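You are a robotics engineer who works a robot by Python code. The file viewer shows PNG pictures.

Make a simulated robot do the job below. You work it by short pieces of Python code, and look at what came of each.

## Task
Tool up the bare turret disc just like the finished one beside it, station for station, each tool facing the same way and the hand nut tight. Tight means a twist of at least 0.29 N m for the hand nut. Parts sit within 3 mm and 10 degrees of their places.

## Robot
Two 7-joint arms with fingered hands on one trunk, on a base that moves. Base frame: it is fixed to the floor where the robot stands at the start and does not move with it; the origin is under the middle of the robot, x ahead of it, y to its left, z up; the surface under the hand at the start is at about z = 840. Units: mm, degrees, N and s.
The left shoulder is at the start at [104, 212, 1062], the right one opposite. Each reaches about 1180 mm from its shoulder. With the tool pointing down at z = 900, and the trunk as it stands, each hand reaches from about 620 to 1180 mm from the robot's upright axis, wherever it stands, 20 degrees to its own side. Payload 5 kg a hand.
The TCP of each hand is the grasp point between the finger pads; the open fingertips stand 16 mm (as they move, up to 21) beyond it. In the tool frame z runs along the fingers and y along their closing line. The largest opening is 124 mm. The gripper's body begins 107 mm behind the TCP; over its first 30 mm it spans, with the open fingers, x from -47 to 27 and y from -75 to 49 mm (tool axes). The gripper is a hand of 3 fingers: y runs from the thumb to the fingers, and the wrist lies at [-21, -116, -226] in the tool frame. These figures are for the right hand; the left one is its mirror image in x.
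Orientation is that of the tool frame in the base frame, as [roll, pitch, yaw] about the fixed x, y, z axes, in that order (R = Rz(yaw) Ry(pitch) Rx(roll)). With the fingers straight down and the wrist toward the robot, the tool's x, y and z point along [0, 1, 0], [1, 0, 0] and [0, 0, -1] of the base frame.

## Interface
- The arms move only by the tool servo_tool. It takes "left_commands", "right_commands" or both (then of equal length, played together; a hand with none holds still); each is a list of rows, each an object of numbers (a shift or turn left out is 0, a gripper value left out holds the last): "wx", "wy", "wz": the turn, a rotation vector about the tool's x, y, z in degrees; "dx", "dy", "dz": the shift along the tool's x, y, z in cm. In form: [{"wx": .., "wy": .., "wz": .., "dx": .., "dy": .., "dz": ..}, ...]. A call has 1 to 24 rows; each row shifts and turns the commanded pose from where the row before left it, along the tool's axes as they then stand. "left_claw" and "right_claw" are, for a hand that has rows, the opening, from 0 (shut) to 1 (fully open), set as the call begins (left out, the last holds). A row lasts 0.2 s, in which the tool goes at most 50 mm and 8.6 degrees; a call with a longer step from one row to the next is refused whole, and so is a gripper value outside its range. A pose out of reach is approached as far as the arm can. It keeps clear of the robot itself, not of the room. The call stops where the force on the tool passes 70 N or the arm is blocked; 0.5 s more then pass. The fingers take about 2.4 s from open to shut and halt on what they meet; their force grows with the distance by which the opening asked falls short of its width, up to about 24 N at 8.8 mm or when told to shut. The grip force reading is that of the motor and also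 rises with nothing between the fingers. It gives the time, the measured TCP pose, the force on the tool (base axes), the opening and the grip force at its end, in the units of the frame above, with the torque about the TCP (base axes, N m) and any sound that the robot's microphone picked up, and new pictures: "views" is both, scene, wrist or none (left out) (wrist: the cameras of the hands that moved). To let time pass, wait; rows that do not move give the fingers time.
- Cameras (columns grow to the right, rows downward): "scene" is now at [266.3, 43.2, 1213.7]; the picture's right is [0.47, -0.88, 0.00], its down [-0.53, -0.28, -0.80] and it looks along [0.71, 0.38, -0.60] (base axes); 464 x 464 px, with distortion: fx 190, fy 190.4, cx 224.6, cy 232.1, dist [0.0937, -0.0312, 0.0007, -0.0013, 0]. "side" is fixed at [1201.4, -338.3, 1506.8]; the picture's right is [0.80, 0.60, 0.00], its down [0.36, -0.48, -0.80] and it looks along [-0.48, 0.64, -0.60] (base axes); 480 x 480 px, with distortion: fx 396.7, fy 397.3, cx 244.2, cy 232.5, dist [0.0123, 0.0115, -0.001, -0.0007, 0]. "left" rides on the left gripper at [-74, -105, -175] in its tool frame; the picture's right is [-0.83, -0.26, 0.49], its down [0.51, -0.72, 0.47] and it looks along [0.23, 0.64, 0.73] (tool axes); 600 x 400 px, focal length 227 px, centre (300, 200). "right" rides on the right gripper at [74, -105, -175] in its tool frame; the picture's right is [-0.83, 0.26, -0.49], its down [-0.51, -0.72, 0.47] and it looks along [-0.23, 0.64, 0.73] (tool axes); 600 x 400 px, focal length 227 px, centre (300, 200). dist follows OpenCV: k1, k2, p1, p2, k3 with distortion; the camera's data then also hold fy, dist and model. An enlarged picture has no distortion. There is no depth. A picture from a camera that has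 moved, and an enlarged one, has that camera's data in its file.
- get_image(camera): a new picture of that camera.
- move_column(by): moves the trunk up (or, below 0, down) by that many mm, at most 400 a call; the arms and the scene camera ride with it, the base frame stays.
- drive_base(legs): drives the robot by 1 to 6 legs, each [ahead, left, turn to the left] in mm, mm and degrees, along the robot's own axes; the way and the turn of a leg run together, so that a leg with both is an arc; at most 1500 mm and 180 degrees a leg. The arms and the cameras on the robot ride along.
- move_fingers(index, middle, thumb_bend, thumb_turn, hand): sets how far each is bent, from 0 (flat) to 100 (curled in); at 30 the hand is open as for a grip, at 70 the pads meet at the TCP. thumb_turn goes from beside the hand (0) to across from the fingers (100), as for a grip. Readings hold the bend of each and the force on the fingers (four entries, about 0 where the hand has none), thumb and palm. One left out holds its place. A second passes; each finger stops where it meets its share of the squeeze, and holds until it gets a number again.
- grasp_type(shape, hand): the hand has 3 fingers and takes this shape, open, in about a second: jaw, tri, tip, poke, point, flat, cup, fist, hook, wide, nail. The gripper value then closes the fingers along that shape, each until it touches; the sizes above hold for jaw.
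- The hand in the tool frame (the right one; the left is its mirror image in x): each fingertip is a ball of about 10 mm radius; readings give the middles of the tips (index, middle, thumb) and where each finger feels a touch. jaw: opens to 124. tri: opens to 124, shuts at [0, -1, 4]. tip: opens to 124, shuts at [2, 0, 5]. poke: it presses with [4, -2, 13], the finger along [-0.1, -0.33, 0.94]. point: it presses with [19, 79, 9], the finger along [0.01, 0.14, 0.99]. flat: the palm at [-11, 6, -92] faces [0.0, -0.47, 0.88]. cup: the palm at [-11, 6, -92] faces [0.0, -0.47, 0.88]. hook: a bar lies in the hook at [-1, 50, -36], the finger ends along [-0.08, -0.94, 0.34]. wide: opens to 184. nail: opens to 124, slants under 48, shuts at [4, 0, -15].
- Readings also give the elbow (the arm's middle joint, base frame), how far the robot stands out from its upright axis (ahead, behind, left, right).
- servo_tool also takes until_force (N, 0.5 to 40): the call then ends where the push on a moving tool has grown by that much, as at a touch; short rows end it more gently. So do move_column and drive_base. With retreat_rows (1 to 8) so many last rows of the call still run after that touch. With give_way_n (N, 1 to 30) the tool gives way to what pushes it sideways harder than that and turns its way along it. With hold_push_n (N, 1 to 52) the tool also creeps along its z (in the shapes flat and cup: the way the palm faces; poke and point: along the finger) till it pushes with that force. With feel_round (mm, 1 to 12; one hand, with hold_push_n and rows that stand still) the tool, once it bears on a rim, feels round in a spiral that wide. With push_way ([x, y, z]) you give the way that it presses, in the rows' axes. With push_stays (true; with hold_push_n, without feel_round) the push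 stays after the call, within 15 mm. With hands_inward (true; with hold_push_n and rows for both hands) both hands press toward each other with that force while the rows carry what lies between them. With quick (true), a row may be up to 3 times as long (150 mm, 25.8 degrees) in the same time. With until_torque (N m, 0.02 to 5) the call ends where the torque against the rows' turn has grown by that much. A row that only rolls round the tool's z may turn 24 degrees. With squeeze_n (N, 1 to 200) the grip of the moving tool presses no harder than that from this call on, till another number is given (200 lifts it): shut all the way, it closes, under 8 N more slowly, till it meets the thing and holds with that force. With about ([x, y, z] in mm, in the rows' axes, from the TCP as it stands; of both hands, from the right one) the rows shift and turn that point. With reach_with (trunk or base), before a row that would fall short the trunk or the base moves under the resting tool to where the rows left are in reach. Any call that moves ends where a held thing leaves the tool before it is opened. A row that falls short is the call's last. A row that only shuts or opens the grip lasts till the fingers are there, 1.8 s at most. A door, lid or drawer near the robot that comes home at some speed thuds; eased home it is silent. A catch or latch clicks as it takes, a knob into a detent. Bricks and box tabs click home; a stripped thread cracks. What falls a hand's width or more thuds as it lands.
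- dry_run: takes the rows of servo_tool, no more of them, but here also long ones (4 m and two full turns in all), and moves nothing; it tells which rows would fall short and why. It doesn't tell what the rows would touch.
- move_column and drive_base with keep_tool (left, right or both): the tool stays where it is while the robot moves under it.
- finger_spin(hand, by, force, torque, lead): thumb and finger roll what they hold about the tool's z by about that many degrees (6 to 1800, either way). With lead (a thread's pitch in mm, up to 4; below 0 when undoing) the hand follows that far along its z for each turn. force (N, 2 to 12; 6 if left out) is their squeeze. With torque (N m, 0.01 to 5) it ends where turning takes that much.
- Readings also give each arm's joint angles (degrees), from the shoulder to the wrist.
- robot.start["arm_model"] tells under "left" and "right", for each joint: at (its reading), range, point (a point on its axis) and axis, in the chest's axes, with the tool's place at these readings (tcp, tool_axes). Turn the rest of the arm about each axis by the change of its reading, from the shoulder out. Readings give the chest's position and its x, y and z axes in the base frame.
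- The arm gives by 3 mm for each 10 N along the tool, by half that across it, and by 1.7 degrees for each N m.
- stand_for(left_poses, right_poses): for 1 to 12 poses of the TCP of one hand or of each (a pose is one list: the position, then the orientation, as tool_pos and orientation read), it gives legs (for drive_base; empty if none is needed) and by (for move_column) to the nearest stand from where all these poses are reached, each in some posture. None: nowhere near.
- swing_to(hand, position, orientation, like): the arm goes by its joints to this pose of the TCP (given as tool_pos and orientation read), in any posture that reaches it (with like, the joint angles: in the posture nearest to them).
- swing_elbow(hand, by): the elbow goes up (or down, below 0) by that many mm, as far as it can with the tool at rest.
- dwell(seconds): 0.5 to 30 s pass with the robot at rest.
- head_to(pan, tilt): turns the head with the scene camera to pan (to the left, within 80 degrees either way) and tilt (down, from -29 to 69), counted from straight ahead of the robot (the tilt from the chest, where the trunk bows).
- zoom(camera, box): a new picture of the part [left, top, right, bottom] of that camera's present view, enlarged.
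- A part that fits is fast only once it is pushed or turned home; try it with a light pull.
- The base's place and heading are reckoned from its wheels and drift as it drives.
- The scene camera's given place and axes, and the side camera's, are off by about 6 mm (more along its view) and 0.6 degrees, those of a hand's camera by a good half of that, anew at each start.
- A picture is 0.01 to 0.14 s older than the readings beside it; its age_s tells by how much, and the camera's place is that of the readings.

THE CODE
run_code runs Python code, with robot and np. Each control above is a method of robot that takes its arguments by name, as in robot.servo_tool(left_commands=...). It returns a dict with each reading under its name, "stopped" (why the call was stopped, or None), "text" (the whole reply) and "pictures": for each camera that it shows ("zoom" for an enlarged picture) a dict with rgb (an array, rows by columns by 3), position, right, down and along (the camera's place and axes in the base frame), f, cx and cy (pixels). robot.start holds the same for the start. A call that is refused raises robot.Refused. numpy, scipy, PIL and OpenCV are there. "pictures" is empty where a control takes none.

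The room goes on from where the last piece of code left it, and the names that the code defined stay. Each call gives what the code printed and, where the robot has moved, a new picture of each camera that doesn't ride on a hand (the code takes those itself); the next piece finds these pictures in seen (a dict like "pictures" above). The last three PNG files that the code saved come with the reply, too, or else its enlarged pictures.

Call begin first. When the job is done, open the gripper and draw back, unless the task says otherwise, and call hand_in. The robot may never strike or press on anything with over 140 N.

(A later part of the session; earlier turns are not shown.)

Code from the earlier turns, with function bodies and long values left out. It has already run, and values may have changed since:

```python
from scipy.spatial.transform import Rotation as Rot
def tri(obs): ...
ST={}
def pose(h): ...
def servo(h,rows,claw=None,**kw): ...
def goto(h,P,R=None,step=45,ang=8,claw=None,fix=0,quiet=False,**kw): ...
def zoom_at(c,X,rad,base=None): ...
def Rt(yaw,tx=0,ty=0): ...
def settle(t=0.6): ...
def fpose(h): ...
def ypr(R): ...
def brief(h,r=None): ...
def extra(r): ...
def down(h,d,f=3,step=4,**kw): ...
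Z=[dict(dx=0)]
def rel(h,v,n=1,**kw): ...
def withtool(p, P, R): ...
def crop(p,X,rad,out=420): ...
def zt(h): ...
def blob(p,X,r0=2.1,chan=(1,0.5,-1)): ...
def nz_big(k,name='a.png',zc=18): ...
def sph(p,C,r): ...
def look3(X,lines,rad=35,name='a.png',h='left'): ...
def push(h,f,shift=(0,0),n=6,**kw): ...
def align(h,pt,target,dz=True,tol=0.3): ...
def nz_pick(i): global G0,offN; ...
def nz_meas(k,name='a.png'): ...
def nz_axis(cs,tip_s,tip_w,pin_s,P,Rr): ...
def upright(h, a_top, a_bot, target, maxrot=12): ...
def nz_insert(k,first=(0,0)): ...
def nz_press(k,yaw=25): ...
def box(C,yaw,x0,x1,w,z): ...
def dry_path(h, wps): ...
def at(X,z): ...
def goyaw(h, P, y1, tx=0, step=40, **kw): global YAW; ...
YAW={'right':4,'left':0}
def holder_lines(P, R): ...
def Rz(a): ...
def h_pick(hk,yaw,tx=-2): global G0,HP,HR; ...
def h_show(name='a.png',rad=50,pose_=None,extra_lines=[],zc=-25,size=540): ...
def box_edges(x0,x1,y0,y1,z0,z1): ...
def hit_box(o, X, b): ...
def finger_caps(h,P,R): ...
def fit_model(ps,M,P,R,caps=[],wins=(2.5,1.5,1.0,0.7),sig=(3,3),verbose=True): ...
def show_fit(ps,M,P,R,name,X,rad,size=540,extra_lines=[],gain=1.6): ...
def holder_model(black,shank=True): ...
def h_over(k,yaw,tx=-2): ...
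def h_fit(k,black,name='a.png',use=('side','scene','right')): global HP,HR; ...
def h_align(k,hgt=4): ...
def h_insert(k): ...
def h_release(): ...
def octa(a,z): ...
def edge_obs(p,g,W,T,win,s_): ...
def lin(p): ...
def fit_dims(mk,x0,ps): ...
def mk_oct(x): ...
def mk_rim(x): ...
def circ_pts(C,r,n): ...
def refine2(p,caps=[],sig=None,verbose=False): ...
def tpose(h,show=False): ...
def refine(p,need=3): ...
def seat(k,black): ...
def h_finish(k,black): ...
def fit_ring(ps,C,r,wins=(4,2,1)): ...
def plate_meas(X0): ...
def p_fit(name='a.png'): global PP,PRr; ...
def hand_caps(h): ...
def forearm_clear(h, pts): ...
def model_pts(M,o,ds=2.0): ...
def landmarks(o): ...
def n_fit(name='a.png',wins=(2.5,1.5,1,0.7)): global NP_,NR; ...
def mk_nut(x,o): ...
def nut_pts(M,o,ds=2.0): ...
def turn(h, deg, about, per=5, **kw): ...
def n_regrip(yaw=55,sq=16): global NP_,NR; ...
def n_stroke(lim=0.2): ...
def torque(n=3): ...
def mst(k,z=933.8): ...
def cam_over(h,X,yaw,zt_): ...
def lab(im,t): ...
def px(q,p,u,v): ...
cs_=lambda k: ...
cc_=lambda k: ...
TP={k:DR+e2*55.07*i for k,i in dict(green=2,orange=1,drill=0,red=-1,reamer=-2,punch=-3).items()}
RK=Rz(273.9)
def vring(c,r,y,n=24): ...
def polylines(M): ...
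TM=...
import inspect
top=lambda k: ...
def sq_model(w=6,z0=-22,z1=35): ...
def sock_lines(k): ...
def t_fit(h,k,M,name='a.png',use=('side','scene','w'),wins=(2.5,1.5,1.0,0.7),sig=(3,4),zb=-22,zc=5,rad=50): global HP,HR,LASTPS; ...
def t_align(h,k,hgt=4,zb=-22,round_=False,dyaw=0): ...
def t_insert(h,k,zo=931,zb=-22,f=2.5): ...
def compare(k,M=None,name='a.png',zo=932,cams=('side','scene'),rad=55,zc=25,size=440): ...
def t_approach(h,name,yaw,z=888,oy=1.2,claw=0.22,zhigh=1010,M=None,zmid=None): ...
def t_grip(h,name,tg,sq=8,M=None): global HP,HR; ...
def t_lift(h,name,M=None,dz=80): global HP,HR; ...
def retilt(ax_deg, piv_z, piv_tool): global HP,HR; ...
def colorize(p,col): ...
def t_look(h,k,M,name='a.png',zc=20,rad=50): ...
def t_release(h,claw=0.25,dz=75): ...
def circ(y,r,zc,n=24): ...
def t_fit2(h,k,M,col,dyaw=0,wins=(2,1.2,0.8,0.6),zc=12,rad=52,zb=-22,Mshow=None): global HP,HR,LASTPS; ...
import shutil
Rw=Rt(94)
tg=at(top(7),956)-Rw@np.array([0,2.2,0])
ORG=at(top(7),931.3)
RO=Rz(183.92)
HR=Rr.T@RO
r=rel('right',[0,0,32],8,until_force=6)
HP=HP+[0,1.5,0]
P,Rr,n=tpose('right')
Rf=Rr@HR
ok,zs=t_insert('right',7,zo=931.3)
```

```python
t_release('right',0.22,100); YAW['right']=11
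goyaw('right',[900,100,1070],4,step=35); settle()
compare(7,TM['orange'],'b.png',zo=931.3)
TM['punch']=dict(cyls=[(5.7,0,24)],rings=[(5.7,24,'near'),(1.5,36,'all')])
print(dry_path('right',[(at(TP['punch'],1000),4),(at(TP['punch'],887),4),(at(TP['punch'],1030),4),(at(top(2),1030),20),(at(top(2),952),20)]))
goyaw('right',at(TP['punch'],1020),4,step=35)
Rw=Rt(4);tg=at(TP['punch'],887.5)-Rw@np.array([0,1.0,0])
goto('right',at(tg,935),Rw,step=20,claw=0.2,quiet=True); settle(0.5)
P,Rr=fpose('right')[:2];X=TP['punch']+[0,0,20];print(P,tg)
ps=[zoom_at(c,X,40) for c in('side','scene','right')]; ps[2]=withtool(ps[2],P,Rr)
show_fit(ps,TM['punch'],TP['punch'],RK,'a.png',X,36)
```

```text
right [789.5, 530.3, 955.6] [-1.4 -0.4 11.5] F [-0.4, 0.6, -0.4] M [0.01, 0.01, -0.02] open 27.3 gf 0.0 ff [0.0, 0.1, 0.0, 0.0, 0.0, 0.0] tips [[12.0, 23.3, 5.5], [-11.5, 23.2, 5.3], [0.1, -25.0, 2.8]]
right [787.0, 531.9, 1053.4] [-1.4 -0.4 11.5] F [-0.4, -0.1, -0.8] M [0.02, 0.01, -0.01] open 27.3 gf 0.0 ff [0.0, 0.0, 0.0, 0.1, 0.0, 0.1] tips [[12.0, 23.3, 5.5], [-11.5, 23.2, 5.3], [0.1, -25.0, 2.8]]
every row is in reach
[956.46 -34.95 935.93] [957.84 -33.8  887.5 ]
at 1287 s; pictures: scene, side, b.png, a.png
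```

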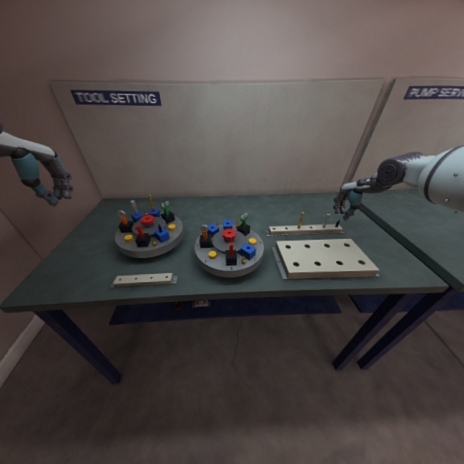

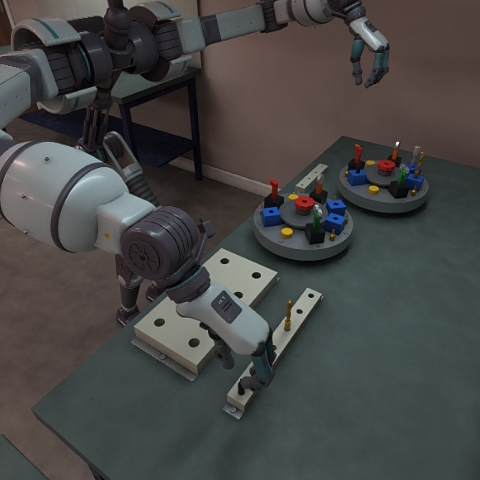

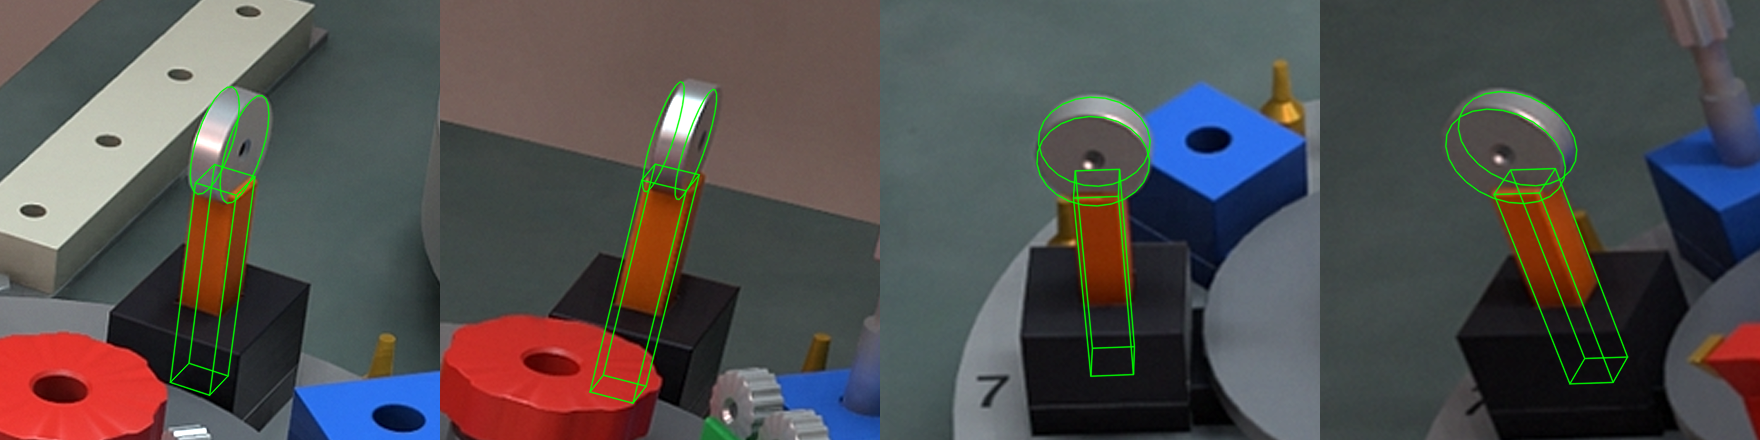

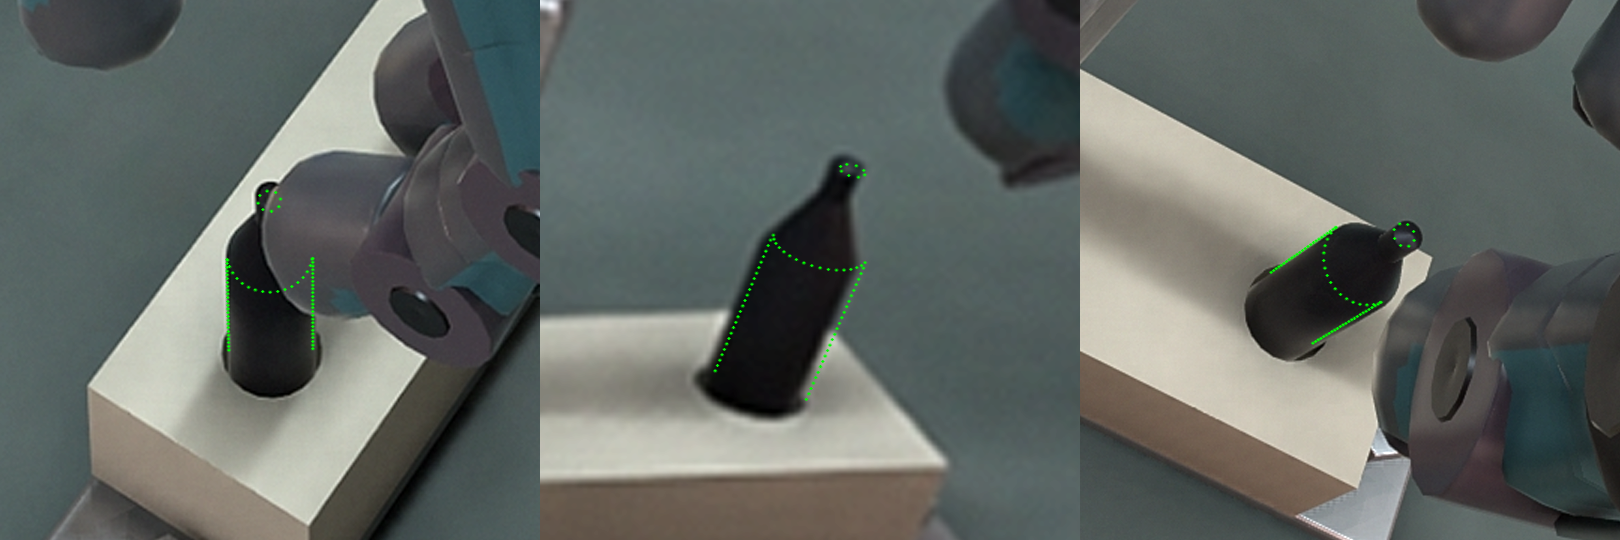

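```python
tg=at(TP['punch'],887.8)-Rt(4)@np.array([0,1.0,0])+[0,0.2,0]
t_grip('right','punch',tg,sq=7)
def hold_log(h,n=3,dt=1.5):
    for i in range(n):
        settle(dt); print('  open',ST[h+'_opening'],'gf',ST[h+'_gripper_force'],'ff',ST[h+'_finger forces'],'tips',ST[h+'_fingertips'],'touch',ST[h+'_touch'],'F',ST[h+'_wrist_force'])
hold_log('right',1)
PICK=fpose('right')[:2]
r=rel('right',[0,0,10],3,until_force=5); hold_log('right',4)
```

```text
right [959.1, -32.7, 890.5] [ 0.  -0.3  4. ] F [-1.4, -0.3, 0.1] M [0.0, 0.01, -0.03] open 23.2 gf 0.1 ff [0.0, 0.0, 0.0, 0.0, 0.1, 0.0] tips [[12.2, 21.8, 4.8], [-11.9, 22.0, 5.0], [-0.3, -23.1, 4.7]]
at [956.66 -33.46 888.34] target [957.84 -33.6  887.8 ]
right [956.6, -33.6, 887.7] [ 0.  -0.3  4. ] F [-3.5, 0.5, -0.1] M [-0.01, 0.01, -0.01] open 1.1 gf 6.5 ff [3.5, 3.1, 0.0, 0.1, 6.6, 0.1] tips [[12.4, 11.3, 5.2], [-12.7, 8.6, 3.4], [-0.6, -11.0, 3.6]]
[[5.9, 5.9, 5.2], [-5.4, 6.6, 3.7], [1.5, -1.8, 3.8]]
  open 1.1 gf 7.0 ff [3.5, 3.0, 0.1, 0.1, 6.5, 0.0] tips [[12.4, 11.3, 5.2], [-12.7, 8.6, 3.4], [-0.6, -11.0, 3.6]] touch [[5.8, 6.2, 4.5], [-4.7, 6.1, 4.1], [1.6, -1.6, 4.6]] F [-3.1, 0.7, 0.2]
  open 1.6 gf 7.1 ff [4.2, 3.8, 0.0, 0.0, 6.0, 0.0] tips [[12.4, 11.3, 5.2], [-12.7, 8.6, 3.4], [-0.4, -11.6, 3.4]] touch [[5.7, 7.5, 3.8], [-4.8, 6.3, 3.8], [1.0, -2.6, 4.1]] F [-0.3, 0.0, 0.1]
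  open 1.6 gf 6.6 ff [4.3, 3.8, 0.0, 0.0, 6.1, 0.0] tips [[12.4, 11.3, 5.2], [-12.7, 8.6, 3.4], [-0.4, -11.6, 3.4]] touch [[6.1, 6.8, 4.1], [-5.5, 5.6, 3.3], [2.0, -1.9, 4.1]] F [-1.0, 0.4, -0.4]
  open 1.6 gf 7.2 ff [4.3, 3.8, 0.1, 0.0, 6.0, 0.1] tips [[12.4, 11.3, 5.2], [-12.7, 8.6, 3.4], [-0.4, -11.6, 3.4]] touch [[6.0, 7.1, 3.7], [-4.9, 5.3, 3.5], [0.9, -1.5, 4.6]] F [-0.1, -0.7, -0.5]
  open 1.6 gf 7.0 ff [4.3, 3.7, 0.1, 0.1, 6.0, 0.0] tips [[12.4, 11.3, 5.2], [-12.7, 8.6, 3.4], [-0.4, -11.6, 3.4]] touch [[5.9, 6.9, 4.6], [-4.6, 5.8, 4.2], [1.2, -2.7, 4.3]] F [-0.7, 0.1, -0.4]
at 1304 s; pictures: scene, side, a.png
```

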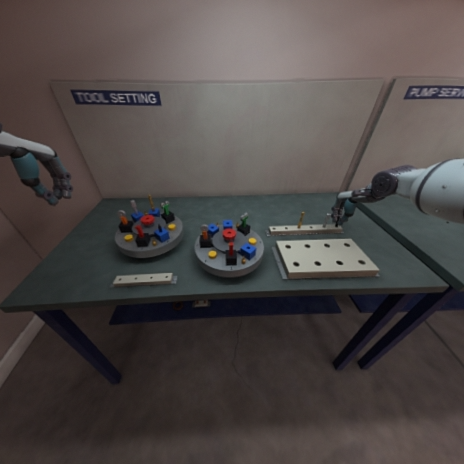

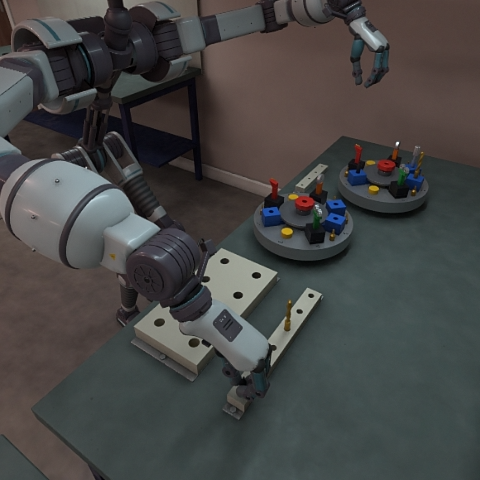

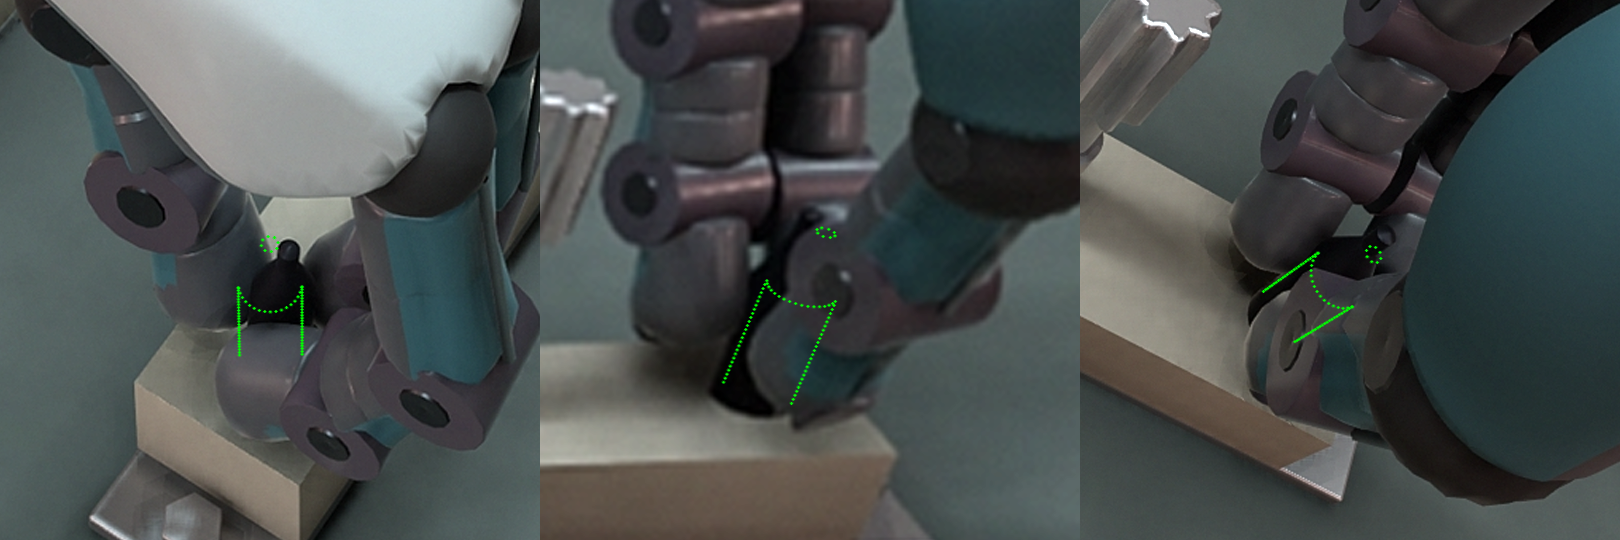

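```python
TM['punch']=dict(cyls=[(5.8,-22,24)],rings=[(5.8,-22,'near'),(1.8,35.5,'all')])
r=rel('right',[0,0,24],6,until_force=6); assert not r['stopped']
rel('right',[0,0,50],4); hold_log('right',1,0.8)
retilt([3.5,0,0],17.5,[0.5,3.2,4.3])
P,Rr=fpose('right')[:2];X=P+Rr@HP
ps=[zoom_at(c,X+[0,0,8],45) for c in('side','scene','right')]; ps[2]=withtool(ps[2],P,Rr)
Pf,Rf,ob=fit_model(ps,TM['punch'],X,Rr@HR,finger_caps('right',P,Rr),wins=(2.5,1.5,1.0,0.7),sig=(3,4))
show_fit(ps,TM['punch'],Pf,Rf,'b.png',X+[0,0,8],42)
HP=Rr.T@(Pf-P);HR=Rr.T@Rf;print(HP,HR[:,2])
goyaw('right',[940,-20,1030],4,step=25)
goyaw('right',[760,250,1030],15,step=30)
goyaw('right',at(top(2),1020),20,step=25); settle(); hold_log('right',1,0.5)
goto('right',at(top(2),992),Rt(20),step=10,quiet=True); settle()
t_fit2('right',2,TM['punch'],None,0,wins=(2,1.2,0.8,0.6),zc=3,rad=42)
```

```text
open 1.6 gf 7.0 ff [4.4, 3.8, 0.0, 0.0, 5.7, 0.0] tips [[12.4, 11.3, 5.2], [-12.7, 8.6, 3.4], [-0.5, -9.7, 2.6]] touch [[5.7, 6.8, 4.1], [-4.8, 5.3, 3.9], [1.0, -1.5, 4.2]] F [0.3, -0.6, -0.6]
fit shift [1.09 0.3  1.57] turn [ -3.24  -2.66 -70.99] n [12, 70, 51] median res 0.11
[ 0.65  3.23 20.2 ] [ 0.02  0.02 -1.  ]
  open 2.3 gf 7.0 ff [3.8, 3.5, 0.0, 0.0, 5.0, 0.1] tips [[12.7, 11.4, 4.6], [-12.2, 9.6, 3.2], [-0.1, -9.0, 2.9]] touch [[6.7, 8.2, 4.1], [-5.7, 7.3, 3.6], [-0.2, -0.1, 4.0]] F [-0.2, -0.8, -1.0]
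refine2 right [ 0.98 -1.79 -0.28  0.44  0.07 -0.01] 437 295
tpose 295 [737.84 374.73 992.07] [ 0.31  0.24 20.04] reading [738.3, 375.1, 990.8]
fit shift [ 0.23 -0.66 -0.1 ] turn [-2.48  2.31  0.66] n [50, 64, 51] median res 0.08
shank end [739.58 374.11 949.85] socket [738.12 375.23 933.79] tilt [3.22 4.05] yaw err -9.39948564848413 HP [-0.05  3.22 20.3 ]
at 1317 s; pictures: scene, side, b.png, a.png
```

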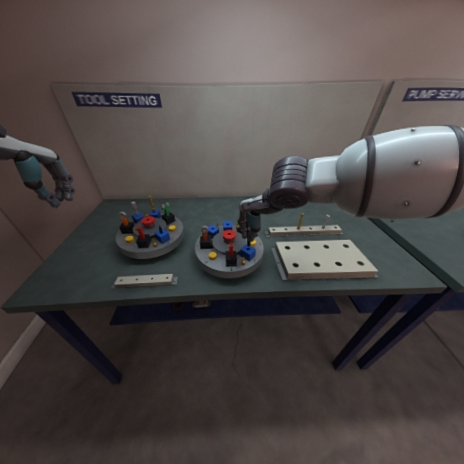

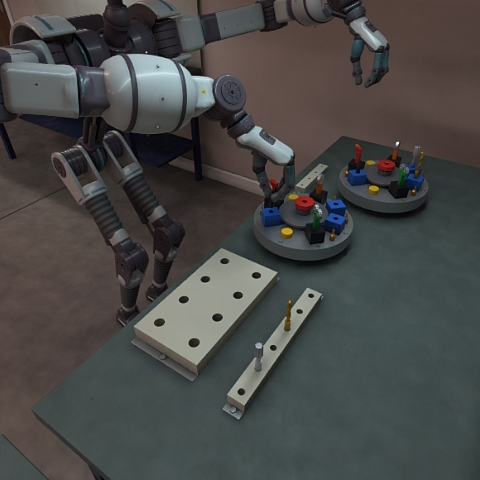

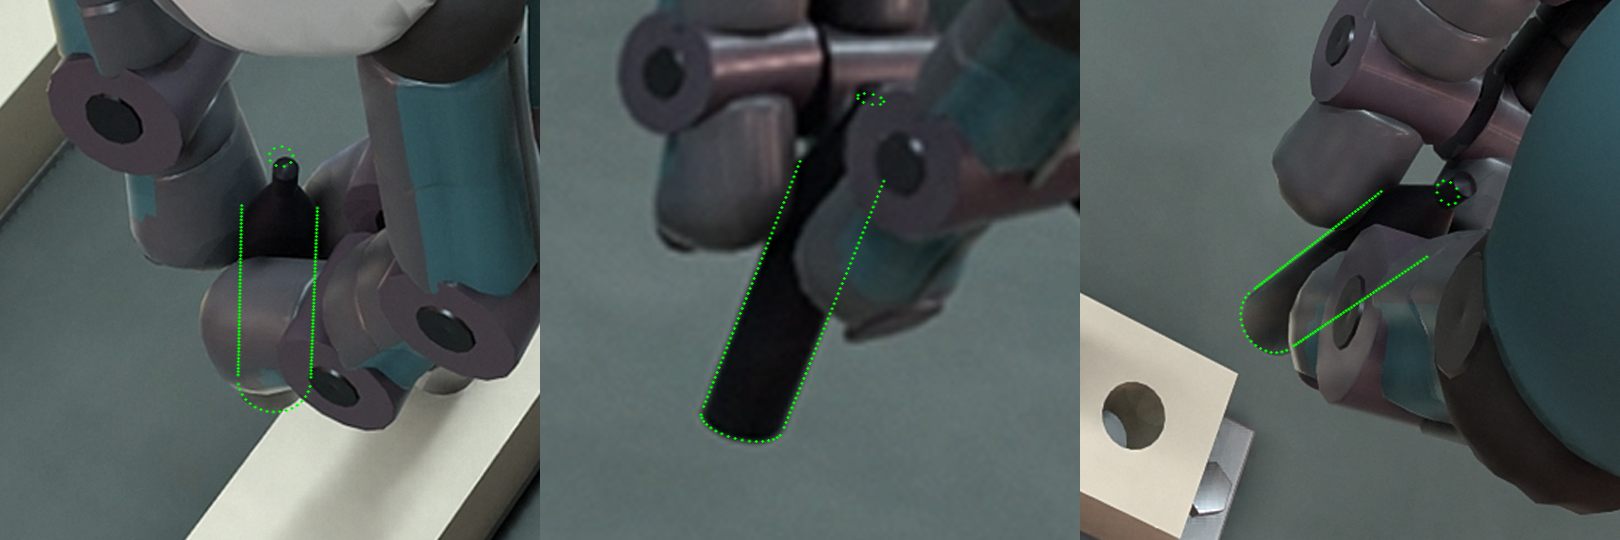

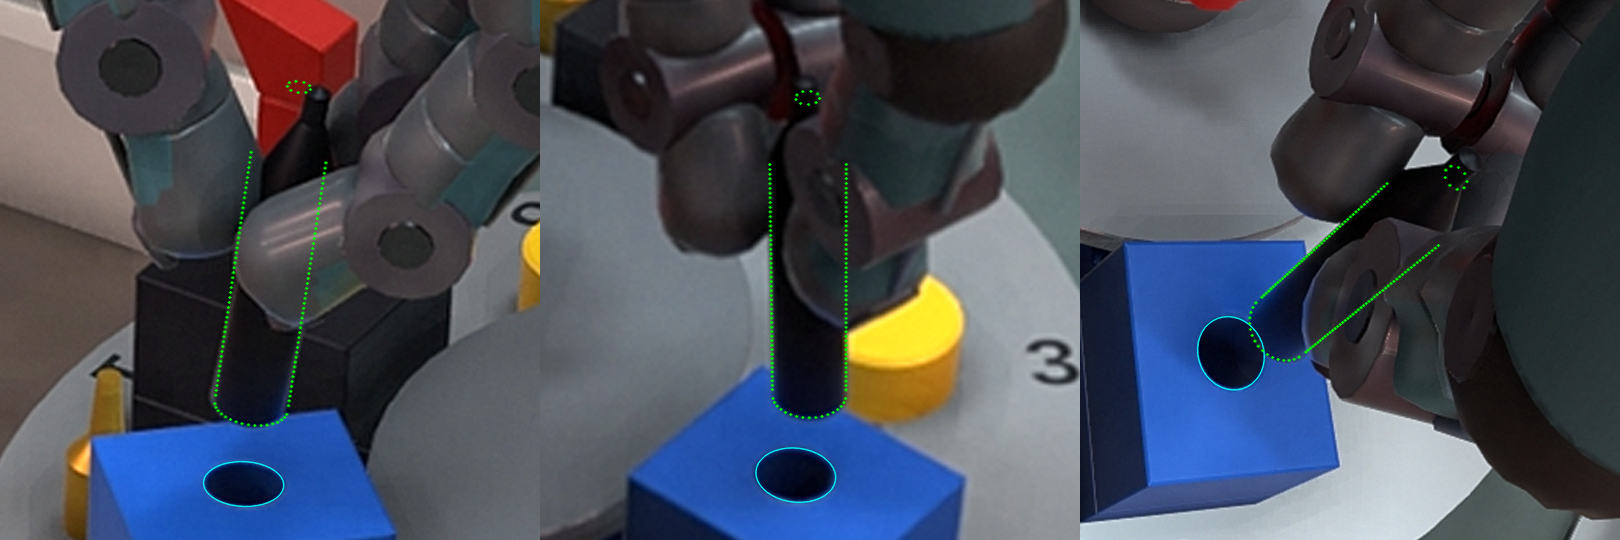

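```python
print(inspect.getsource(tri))
P,Rr,n=tpose('right');Pf=P+Rr@HP;Rf=Rr@HR
cs=[crop(p,Pf+[0,0,3],42,540) for p in LASTPS]
try:
    T=tri([(cs[0],(318,97)),(cs[1],(265,86)),(cs[2],(388,161))])
except Exception as e:
    print(e); T=tri(cs,[(318,97),(265,86),(388,161)])
print(T)
```

```text
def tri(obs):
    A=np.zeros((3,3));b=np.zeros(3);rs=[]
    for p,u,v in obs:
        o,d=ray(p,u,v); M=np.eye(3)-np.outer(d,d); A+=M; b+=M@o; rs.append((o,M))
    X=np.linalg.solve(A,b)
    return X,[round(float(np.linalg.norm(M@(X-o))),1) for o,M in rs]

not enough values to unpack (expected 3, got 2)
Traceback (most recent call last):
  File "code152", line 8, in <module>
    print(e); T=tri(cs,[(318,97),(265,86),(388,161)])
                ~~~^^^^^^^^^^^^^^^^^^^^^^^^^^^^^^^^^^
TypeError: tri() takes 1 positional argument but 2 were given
at 1317 s; pictures: 2588_zoom.png
```

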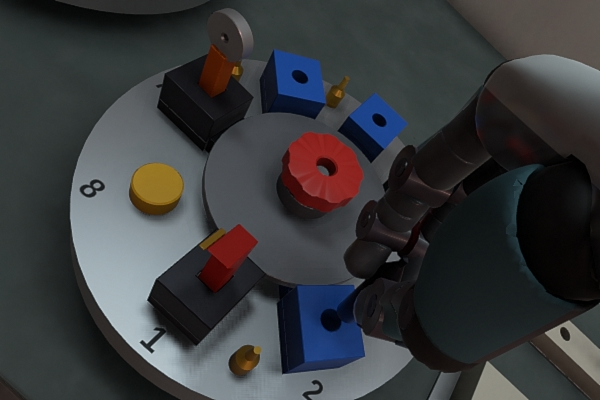

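```python
T,res=tri([(cs[0],318,97),(cs[1],265,86),(cs[2],388,161)]);B=Pf+Rf@[0,0,-22]
print(T,res,B,np.linalg.norm(T-B))
def set_axis(P,Rr,B,T,zb=-22):
    global HP,HR
    ax=(T-B)/np.linalg.norm(T-B);a0=Rr@HR[:,2];rv=np.cross(a0,ax)
    Rf=Rot.from_rotvec(rv).as_matrix()@Rr@HR;HR=Rr.T@Rf;HP=Rr.T@(B-Rf@[0,0,zb]-P);print('tilt',np.degrees(ax[:2]))
set_axis(P,Rr,B+[-0.3,0,0],T)
TM['punch']=dict(cyls=[(5.8,-22,8)],rings=[(5.8,-22,'near'),(1.8,35,'all')])
t_align('right',2,4,round_=True)
t_fit2('right',2,TM['punch'],None,0,wins=(1.2,0.8,0.6),zc=3,rad=42)
hold_log('right',1,0.5)
```

```text
[ 746.55  378.15 1006.65] [0.1, 0.2, 0.3] [739.57 374.12 949.87] 57.347030224704845
tilt [7.26 4.02]
aligned [737.66 375.25 938.1 ] target [738.12 375.23 937.79] n 266 [-7.68 -1.15 20.11]
rot err [-0.03 -0.24 -0.01]
refine2 right [ 0.7  -0.89 -1.53  0.33  0.03  0.02] 421 258
tpose 258 [732.06 371.89 979.77] [-7.68 -1.14 20.12] reading [733.4, 372.8, 978.6]
fit shift [ 0.19 -0.22 -0.17] turn [ 0.84  1.04 20.79] n [46, 46, 43] median res 0.06
shank end [738.39 374.23 937.93] socket [738.12 375.23 933.79] tilt [ 1.41 -0.56] yaw err 11.321205537285266 HP [-0.76  4.47 20.61]
  open 2.3 gf 7.4 ff [4.0, 3.5, 0.0, 0.1, 5.1, 0.0] tips [[12.7, 11.4, 4.6], [-12.2, 9.6, 3.2], [-0.1, -9.0, 2.9]] touch [[7.8, 8.4, 3.6], [-5.4, 7.2, 3.1], [0.2, -0.7, 4.1]] F [-0.6, 0.6, -0.7]
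at 1323 s; pictures: scene, side, a.png
```

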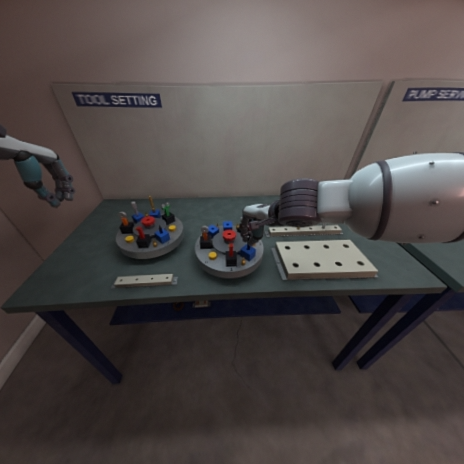

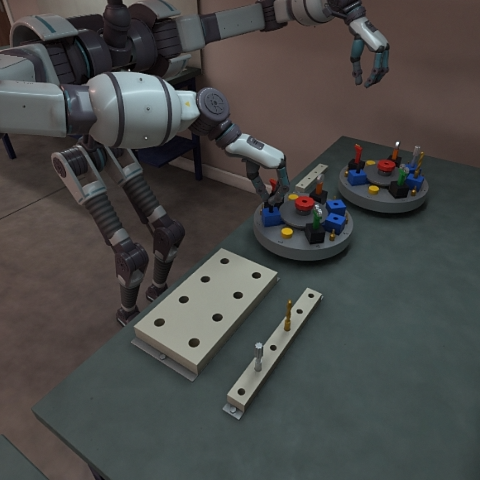

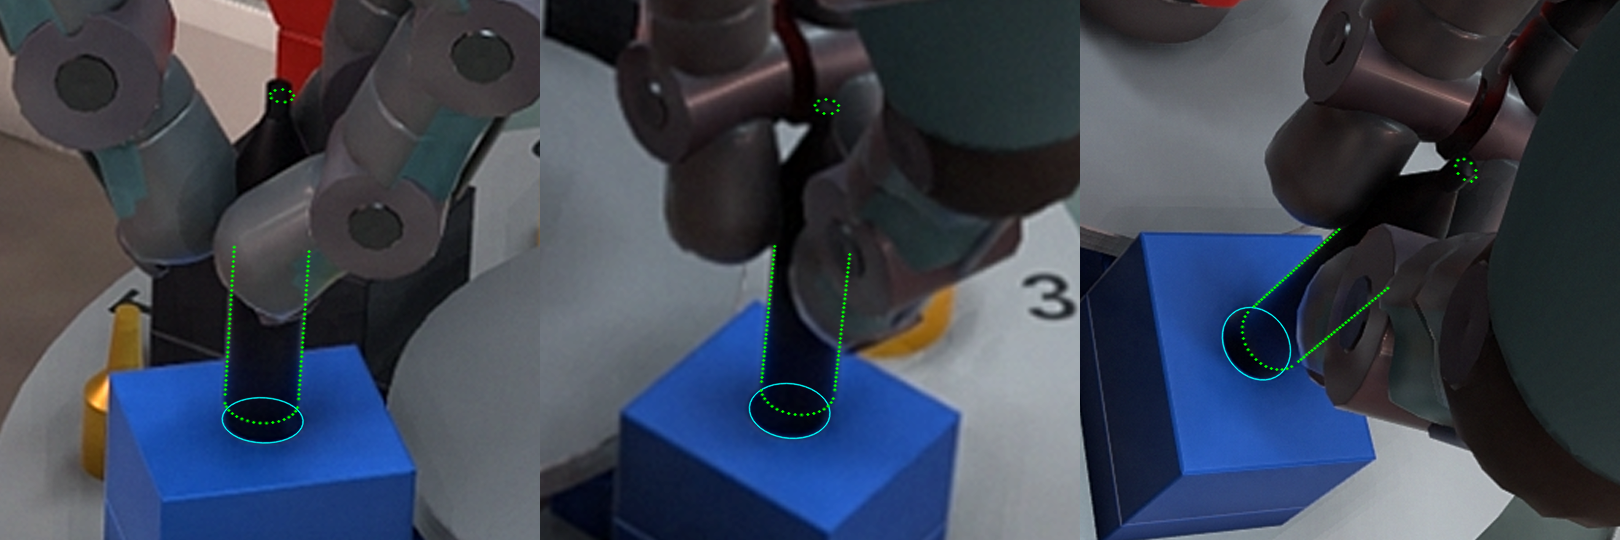

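```python
ok,zs=t_insert('right',2,zo=932.5,f=2.0)
t_look('right',2,TM['punch'],zc=15,rad=42)
```

```text
seat TCP z 952.3015762749632 in 970.5798294784468
  try [0. 0.] -> [731.8, 374.2, 952.2] F [-0.1, -1.5, 0.6] open 2.4 stop
ok True origin [738.54 375.67 932.9 ]
right [731.8, 374.2, 952.2] [-8.  -1.2 20.3] F [-0.1, -1.5, 0.6] M [0.01, 0.0, 0.01] open 2.4 gf 7.4 ff [4.1, 4.1, 0.0, 0.0, 5.5, 0.0] tips [[12.7, 11.4, 4.6], [-11.0, 9.3, 4.4], [-0.1, -9.0, 2.9]]
origin [738.55 375.68 932.89]
at 1328 s; pictures: scene, side, a.png
```

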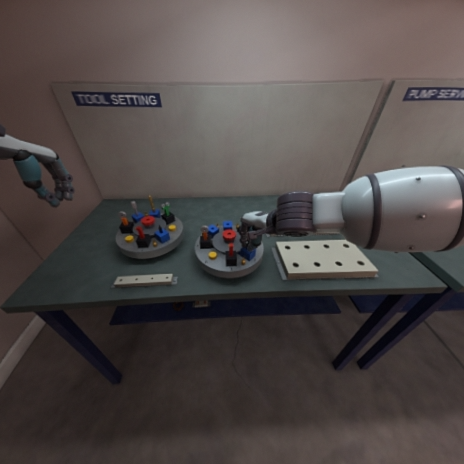

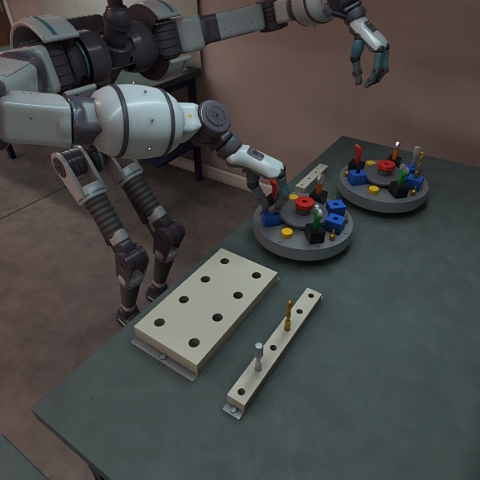

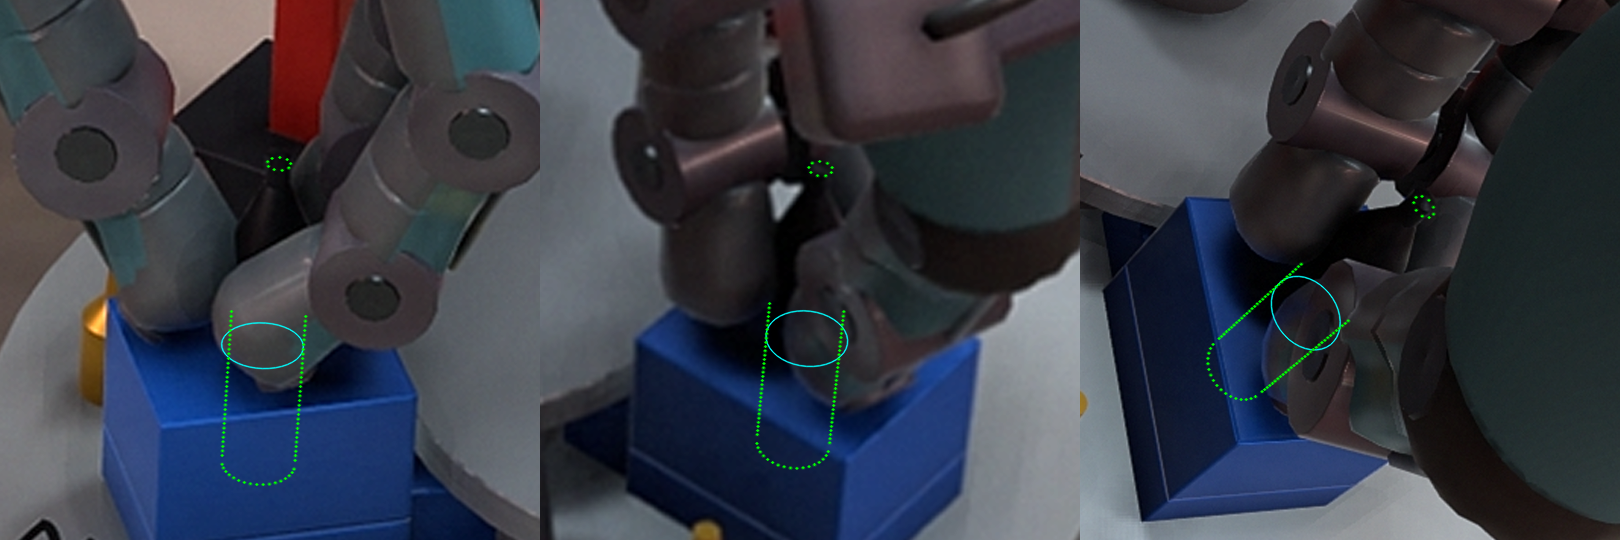

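```python
rel('right',[0,0,0.8]); t_release('right',0.16,95); YAW['right']=20
goyaw('right',[860,120,1060],-20,step=35)
goyaw('right',at(TP['reamer'],1020),-86,step=35); settle()
TM['punch']=dict(rings=[(5.8,24,'near'),(5.8,2.5,'near'),(1.8,35,'all')])
compare(2,TM['punch'],'b.png',zo=931.3,rad=35,zc=15)
print(dry_path('right',[(at(TP['reamer'],886),-86),(at(TP['reamer'],1070),-86),(at(top(6),1070),49),(at(top(6),951),49)]))
TM['reamer']=dict(cyls=[(5.8,0,19),(7.5,38,66)],rings=[(5.8,19,'near'),(7.5,67.5,'all')])
P,Rr=fpose('right')[:2];X=TP['reamer']+[0,0,35]
ps=[zoom_at(c,X,50) for c in('side','scene','right')]; ps[2]=withtool(ps[2],P,Rr)
show_fit(ps,TM['reamer'],TP['reamer'],RK,'a.png',X,46)
```

```text
right [733.1, 374.4, 952.4] [-8.  -1.2 20.3] F [0.9, 0.5, -0.1] M [-0.02, -0.03, -0.02] open 19.4 gf 0.0 ff [0.1, 0.0, 0.0, 0.1, 0.0, 0.0] tips [[12.2, 19.8, 4.6], [-12.2, 20.0, 5.0], [-0.7, -20.4, 4.4]]
right [731.5, 372.9, 1048.3] [-8.  -1.2 20.3] F [-0.4, 0.1, 0.0] M [-0.01, 0.0, 0.0] open 19.4 gf 0.1 ff [0.1, 0.1, 0.0, 0.0, 0.0, 0.0] tips [[12.2, 19.8, 4.6], [-12.2, 20.0, 5.0], [-0.7, -20.4, 4.4]]
goyaw err [-0.51 -1.18 -5.1 ] [-0.23  0.39  0.2 ]
Traceback (most recent call last):
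  File "code155", line 4, in <module>
    goyaw('right',at(TP['reamer'],1020),-86,step=35); settle()
    ~~~~~^^^^^^^^^^^^^^^^^^^^^^^^^^^^^^^^^^^^^^^^^^^
  File "code76", line 15, in goyaw
    if np.linalg.norm(e)>5 or np.linalg.norm(a)>2 or r['stopped']: print('goyaw err',e,a);raise Exception('did not arrive')
                                                                                          ^^^^^^^^^^^^^^^^^^^^^^^^^^^^^^^^^
Exception: did not arrive
at 1341 s; pictures: scene, side
```

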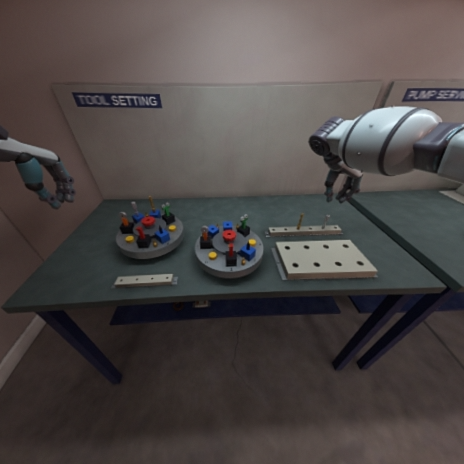

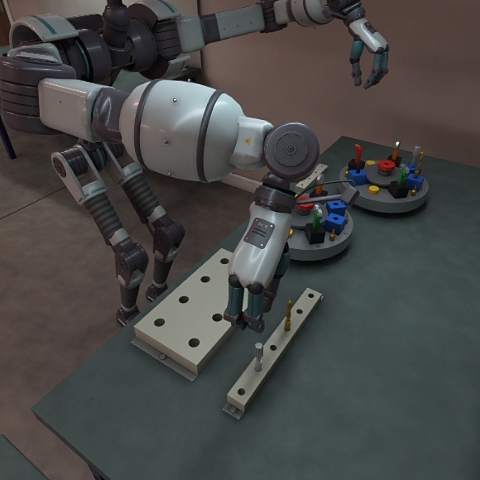

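```python
settle(); brief('right')
TM['punch']=dict(rings=[(5.8,24,'near'),(5.8,2.5,'near'),(1.8,35,'all')])
compare(2,TM['punch'],'b.png',zo=931.3,rad=35,zc=15)
print(dry_path('right',[(at(TP['reamer'],886),-86),(at(TP['reamer'],1070),-86),(at(top(6),1070),49),(at(top(6),951),49)]))
goto('right',at(TP['reamer'],975),Rt(-86),step=15,claw=0.26,quiet=True); settle()
TM['reamer']=dict(cyls=[(5.8,0,19),(7.5,38,66)],rings=[(5.8,19,'near'),(7.5,67.5,'all')])
P,Rr=fpose('right')[:2];X=TP['reamer']+[0,0,35];print(P,ypr(Rr))
ps=[zoom_at(c,X,50) for c in('side','scene','right')]; ps[2]=withtool(ps[2],P,Rr)
show_fit(ps,TM['reamer'],TP['reamer'],RK,'a.png',X,46)
```

```text
right [954.0, 22.1, 1021.1] [  0.1  -0.1 -86.2] F [0.0, -0.1, -0.2] M [0.02, 0.02, 0.02] open 19.4 gf 0.1 ff [0.0, 0.0, 0.0, 0.0, 0.0, 0.1] tips [[12.2, 19.8, 4.6], [-12.2, 20.0, 5.0], [-0.7, -20.4, 4.4]]
every row is in reach
[957.12  21.46 974.41] [  0.08  -0.13 -86.17]
at 1343 s; pictures: scene, side, b.png, a.png
```

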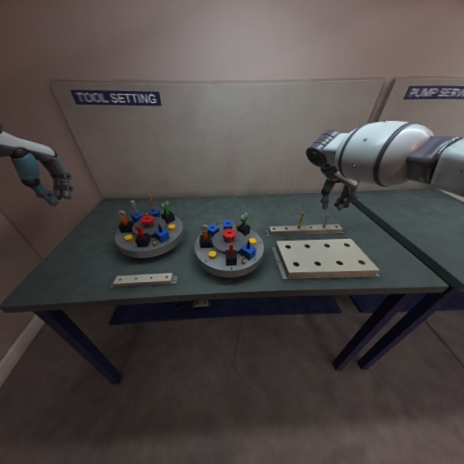

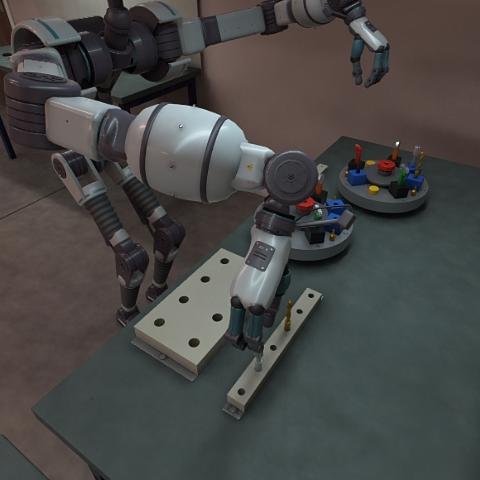

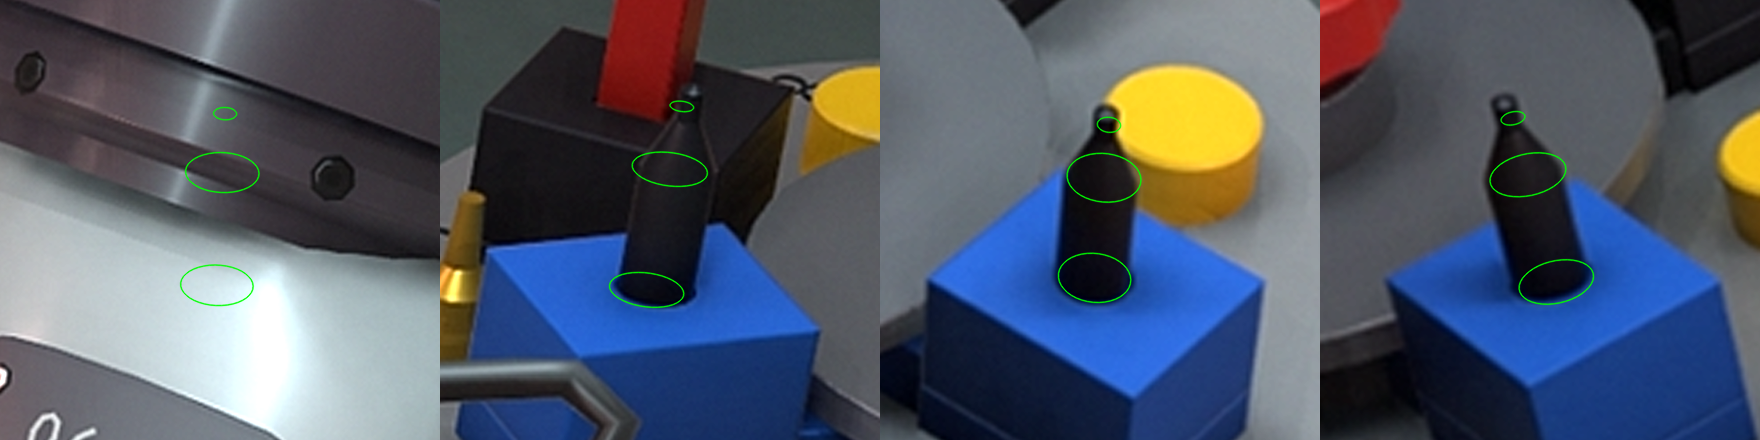

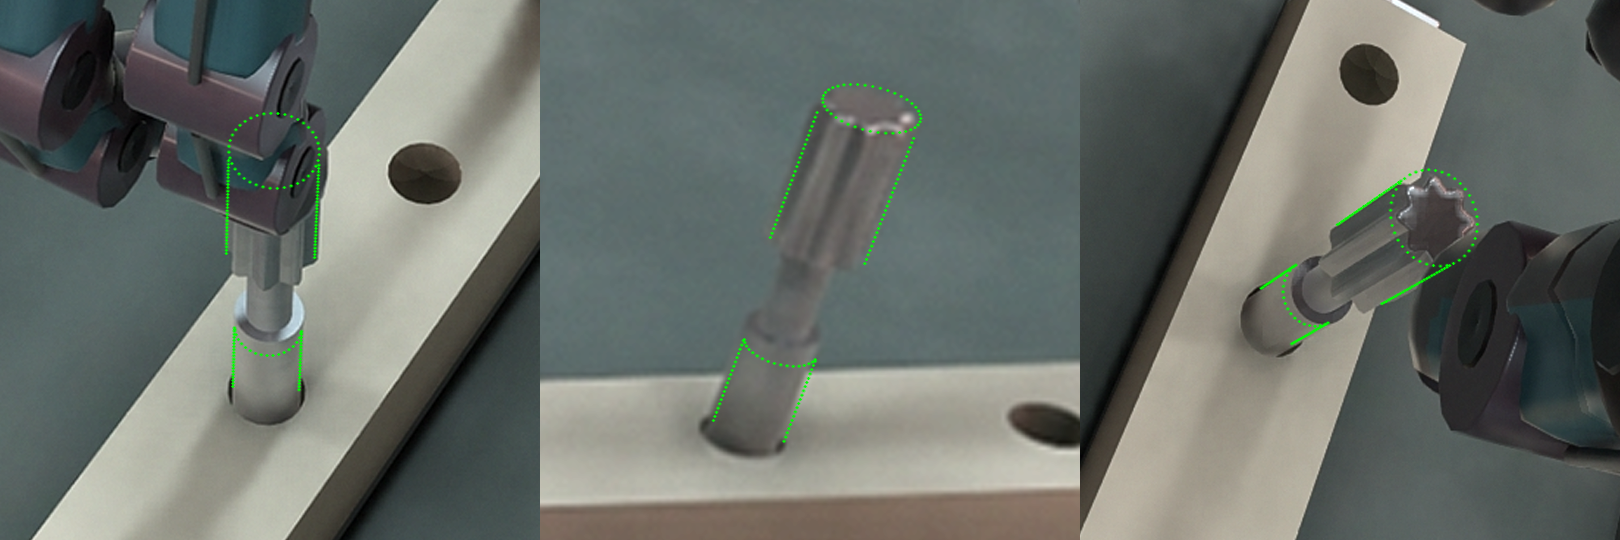

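```python
TM['reamer']=dict(cyls=[(5.8,-22,22),(7.0,38,66)],rings=[(5.8,-22,'near'),(6.6,67,'all')])
tg=at(TP['reamer'],887.6)-Rt(-86)@np.array([0,3.3,0])
t_grip('right','reamer',tg,sq=7)
hold_log('right',1)
r=rel('right',[0,0,10],3,until_force=5); hold_log('right',2)
```

```text
right [953.6, 24.4, 888.9] [  0.1  -0.1 -86.2] F [-0.1, -0.8, 0.0] M [0.04, 0.0, 0.01] open 30.3 gf 0.1 ff [0.1, 0.0, 0.0, 0.1, 0.0, 0.0] tips [[13.2, 24.5, 5.0], [-12.3, 26.0, 5.4], [-0.5, -25.8, 4.7]]
at [954.97  24.48 888.05] target [954.86  24.51 887.6 ]
right [953.5, 24.8, 888.5] [  0.1  -0.1 -86.2] F [0.6, 0.3, -0.8] M [0.01, -0.01, 0.03] open 0.1 gf 7.1 ff [4.1, 3.3, 0.1, 0.1, 5.7, 0.0] tips [[12.1, 7.3, 5.2], [-11.7, 5.9, 4.0], [0.3, -12.0, 3.0]]
[[6.2, 4.9, 5.0], [-4.5, 4.4, 4.1], [0.7, -3.8, 3.3]]
  open 0.1 gf 7.0 ff [4.3, 3.6, 0.1, 0.1, 6.0, 0.0] tips [[12.1, 7.3, 5.2], [-11.7, 5.9, 4.0], [0.3, -12.0, 3.0]] touch [[6.5, 5.4, 5.1], [-5.0, 4.7, 4.2], [0.0, -3.5, 3.1]] F [0.0, -0.6, -0.2]
  open 0.1 gf 7.1 ff [4.4, 3.4, 0.0, 0.1, 5.8, 0.0] tips [[12.1, 7.3, 5.2], [-11.7, 5.9, 4.0], [0.3, -12.0, 3.0]] touch [[6.0, 5.3, 4.9], [-4.5, 3.8, 4.9], [0.4, -3.4, 3.3]] F [-0.5, -0.4, -0.1]
  open 0.1 gf 7.2 ff [4.4, 3.5, 0.1, 0.0, 5.8, 0.0] tips [[12.1, 7.3, 5.2], [-11.7, 5.9, 4.0], [0.3, -12.0, 3.0]] touch [[5.6, 4.3, 4.6], [-4.7, 3.8, 3.6], [0.2, -2.7, 2.7]] F [0.0, 0.0, -0.9]
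at 1358 s; pictures: scene, side, a.png
```

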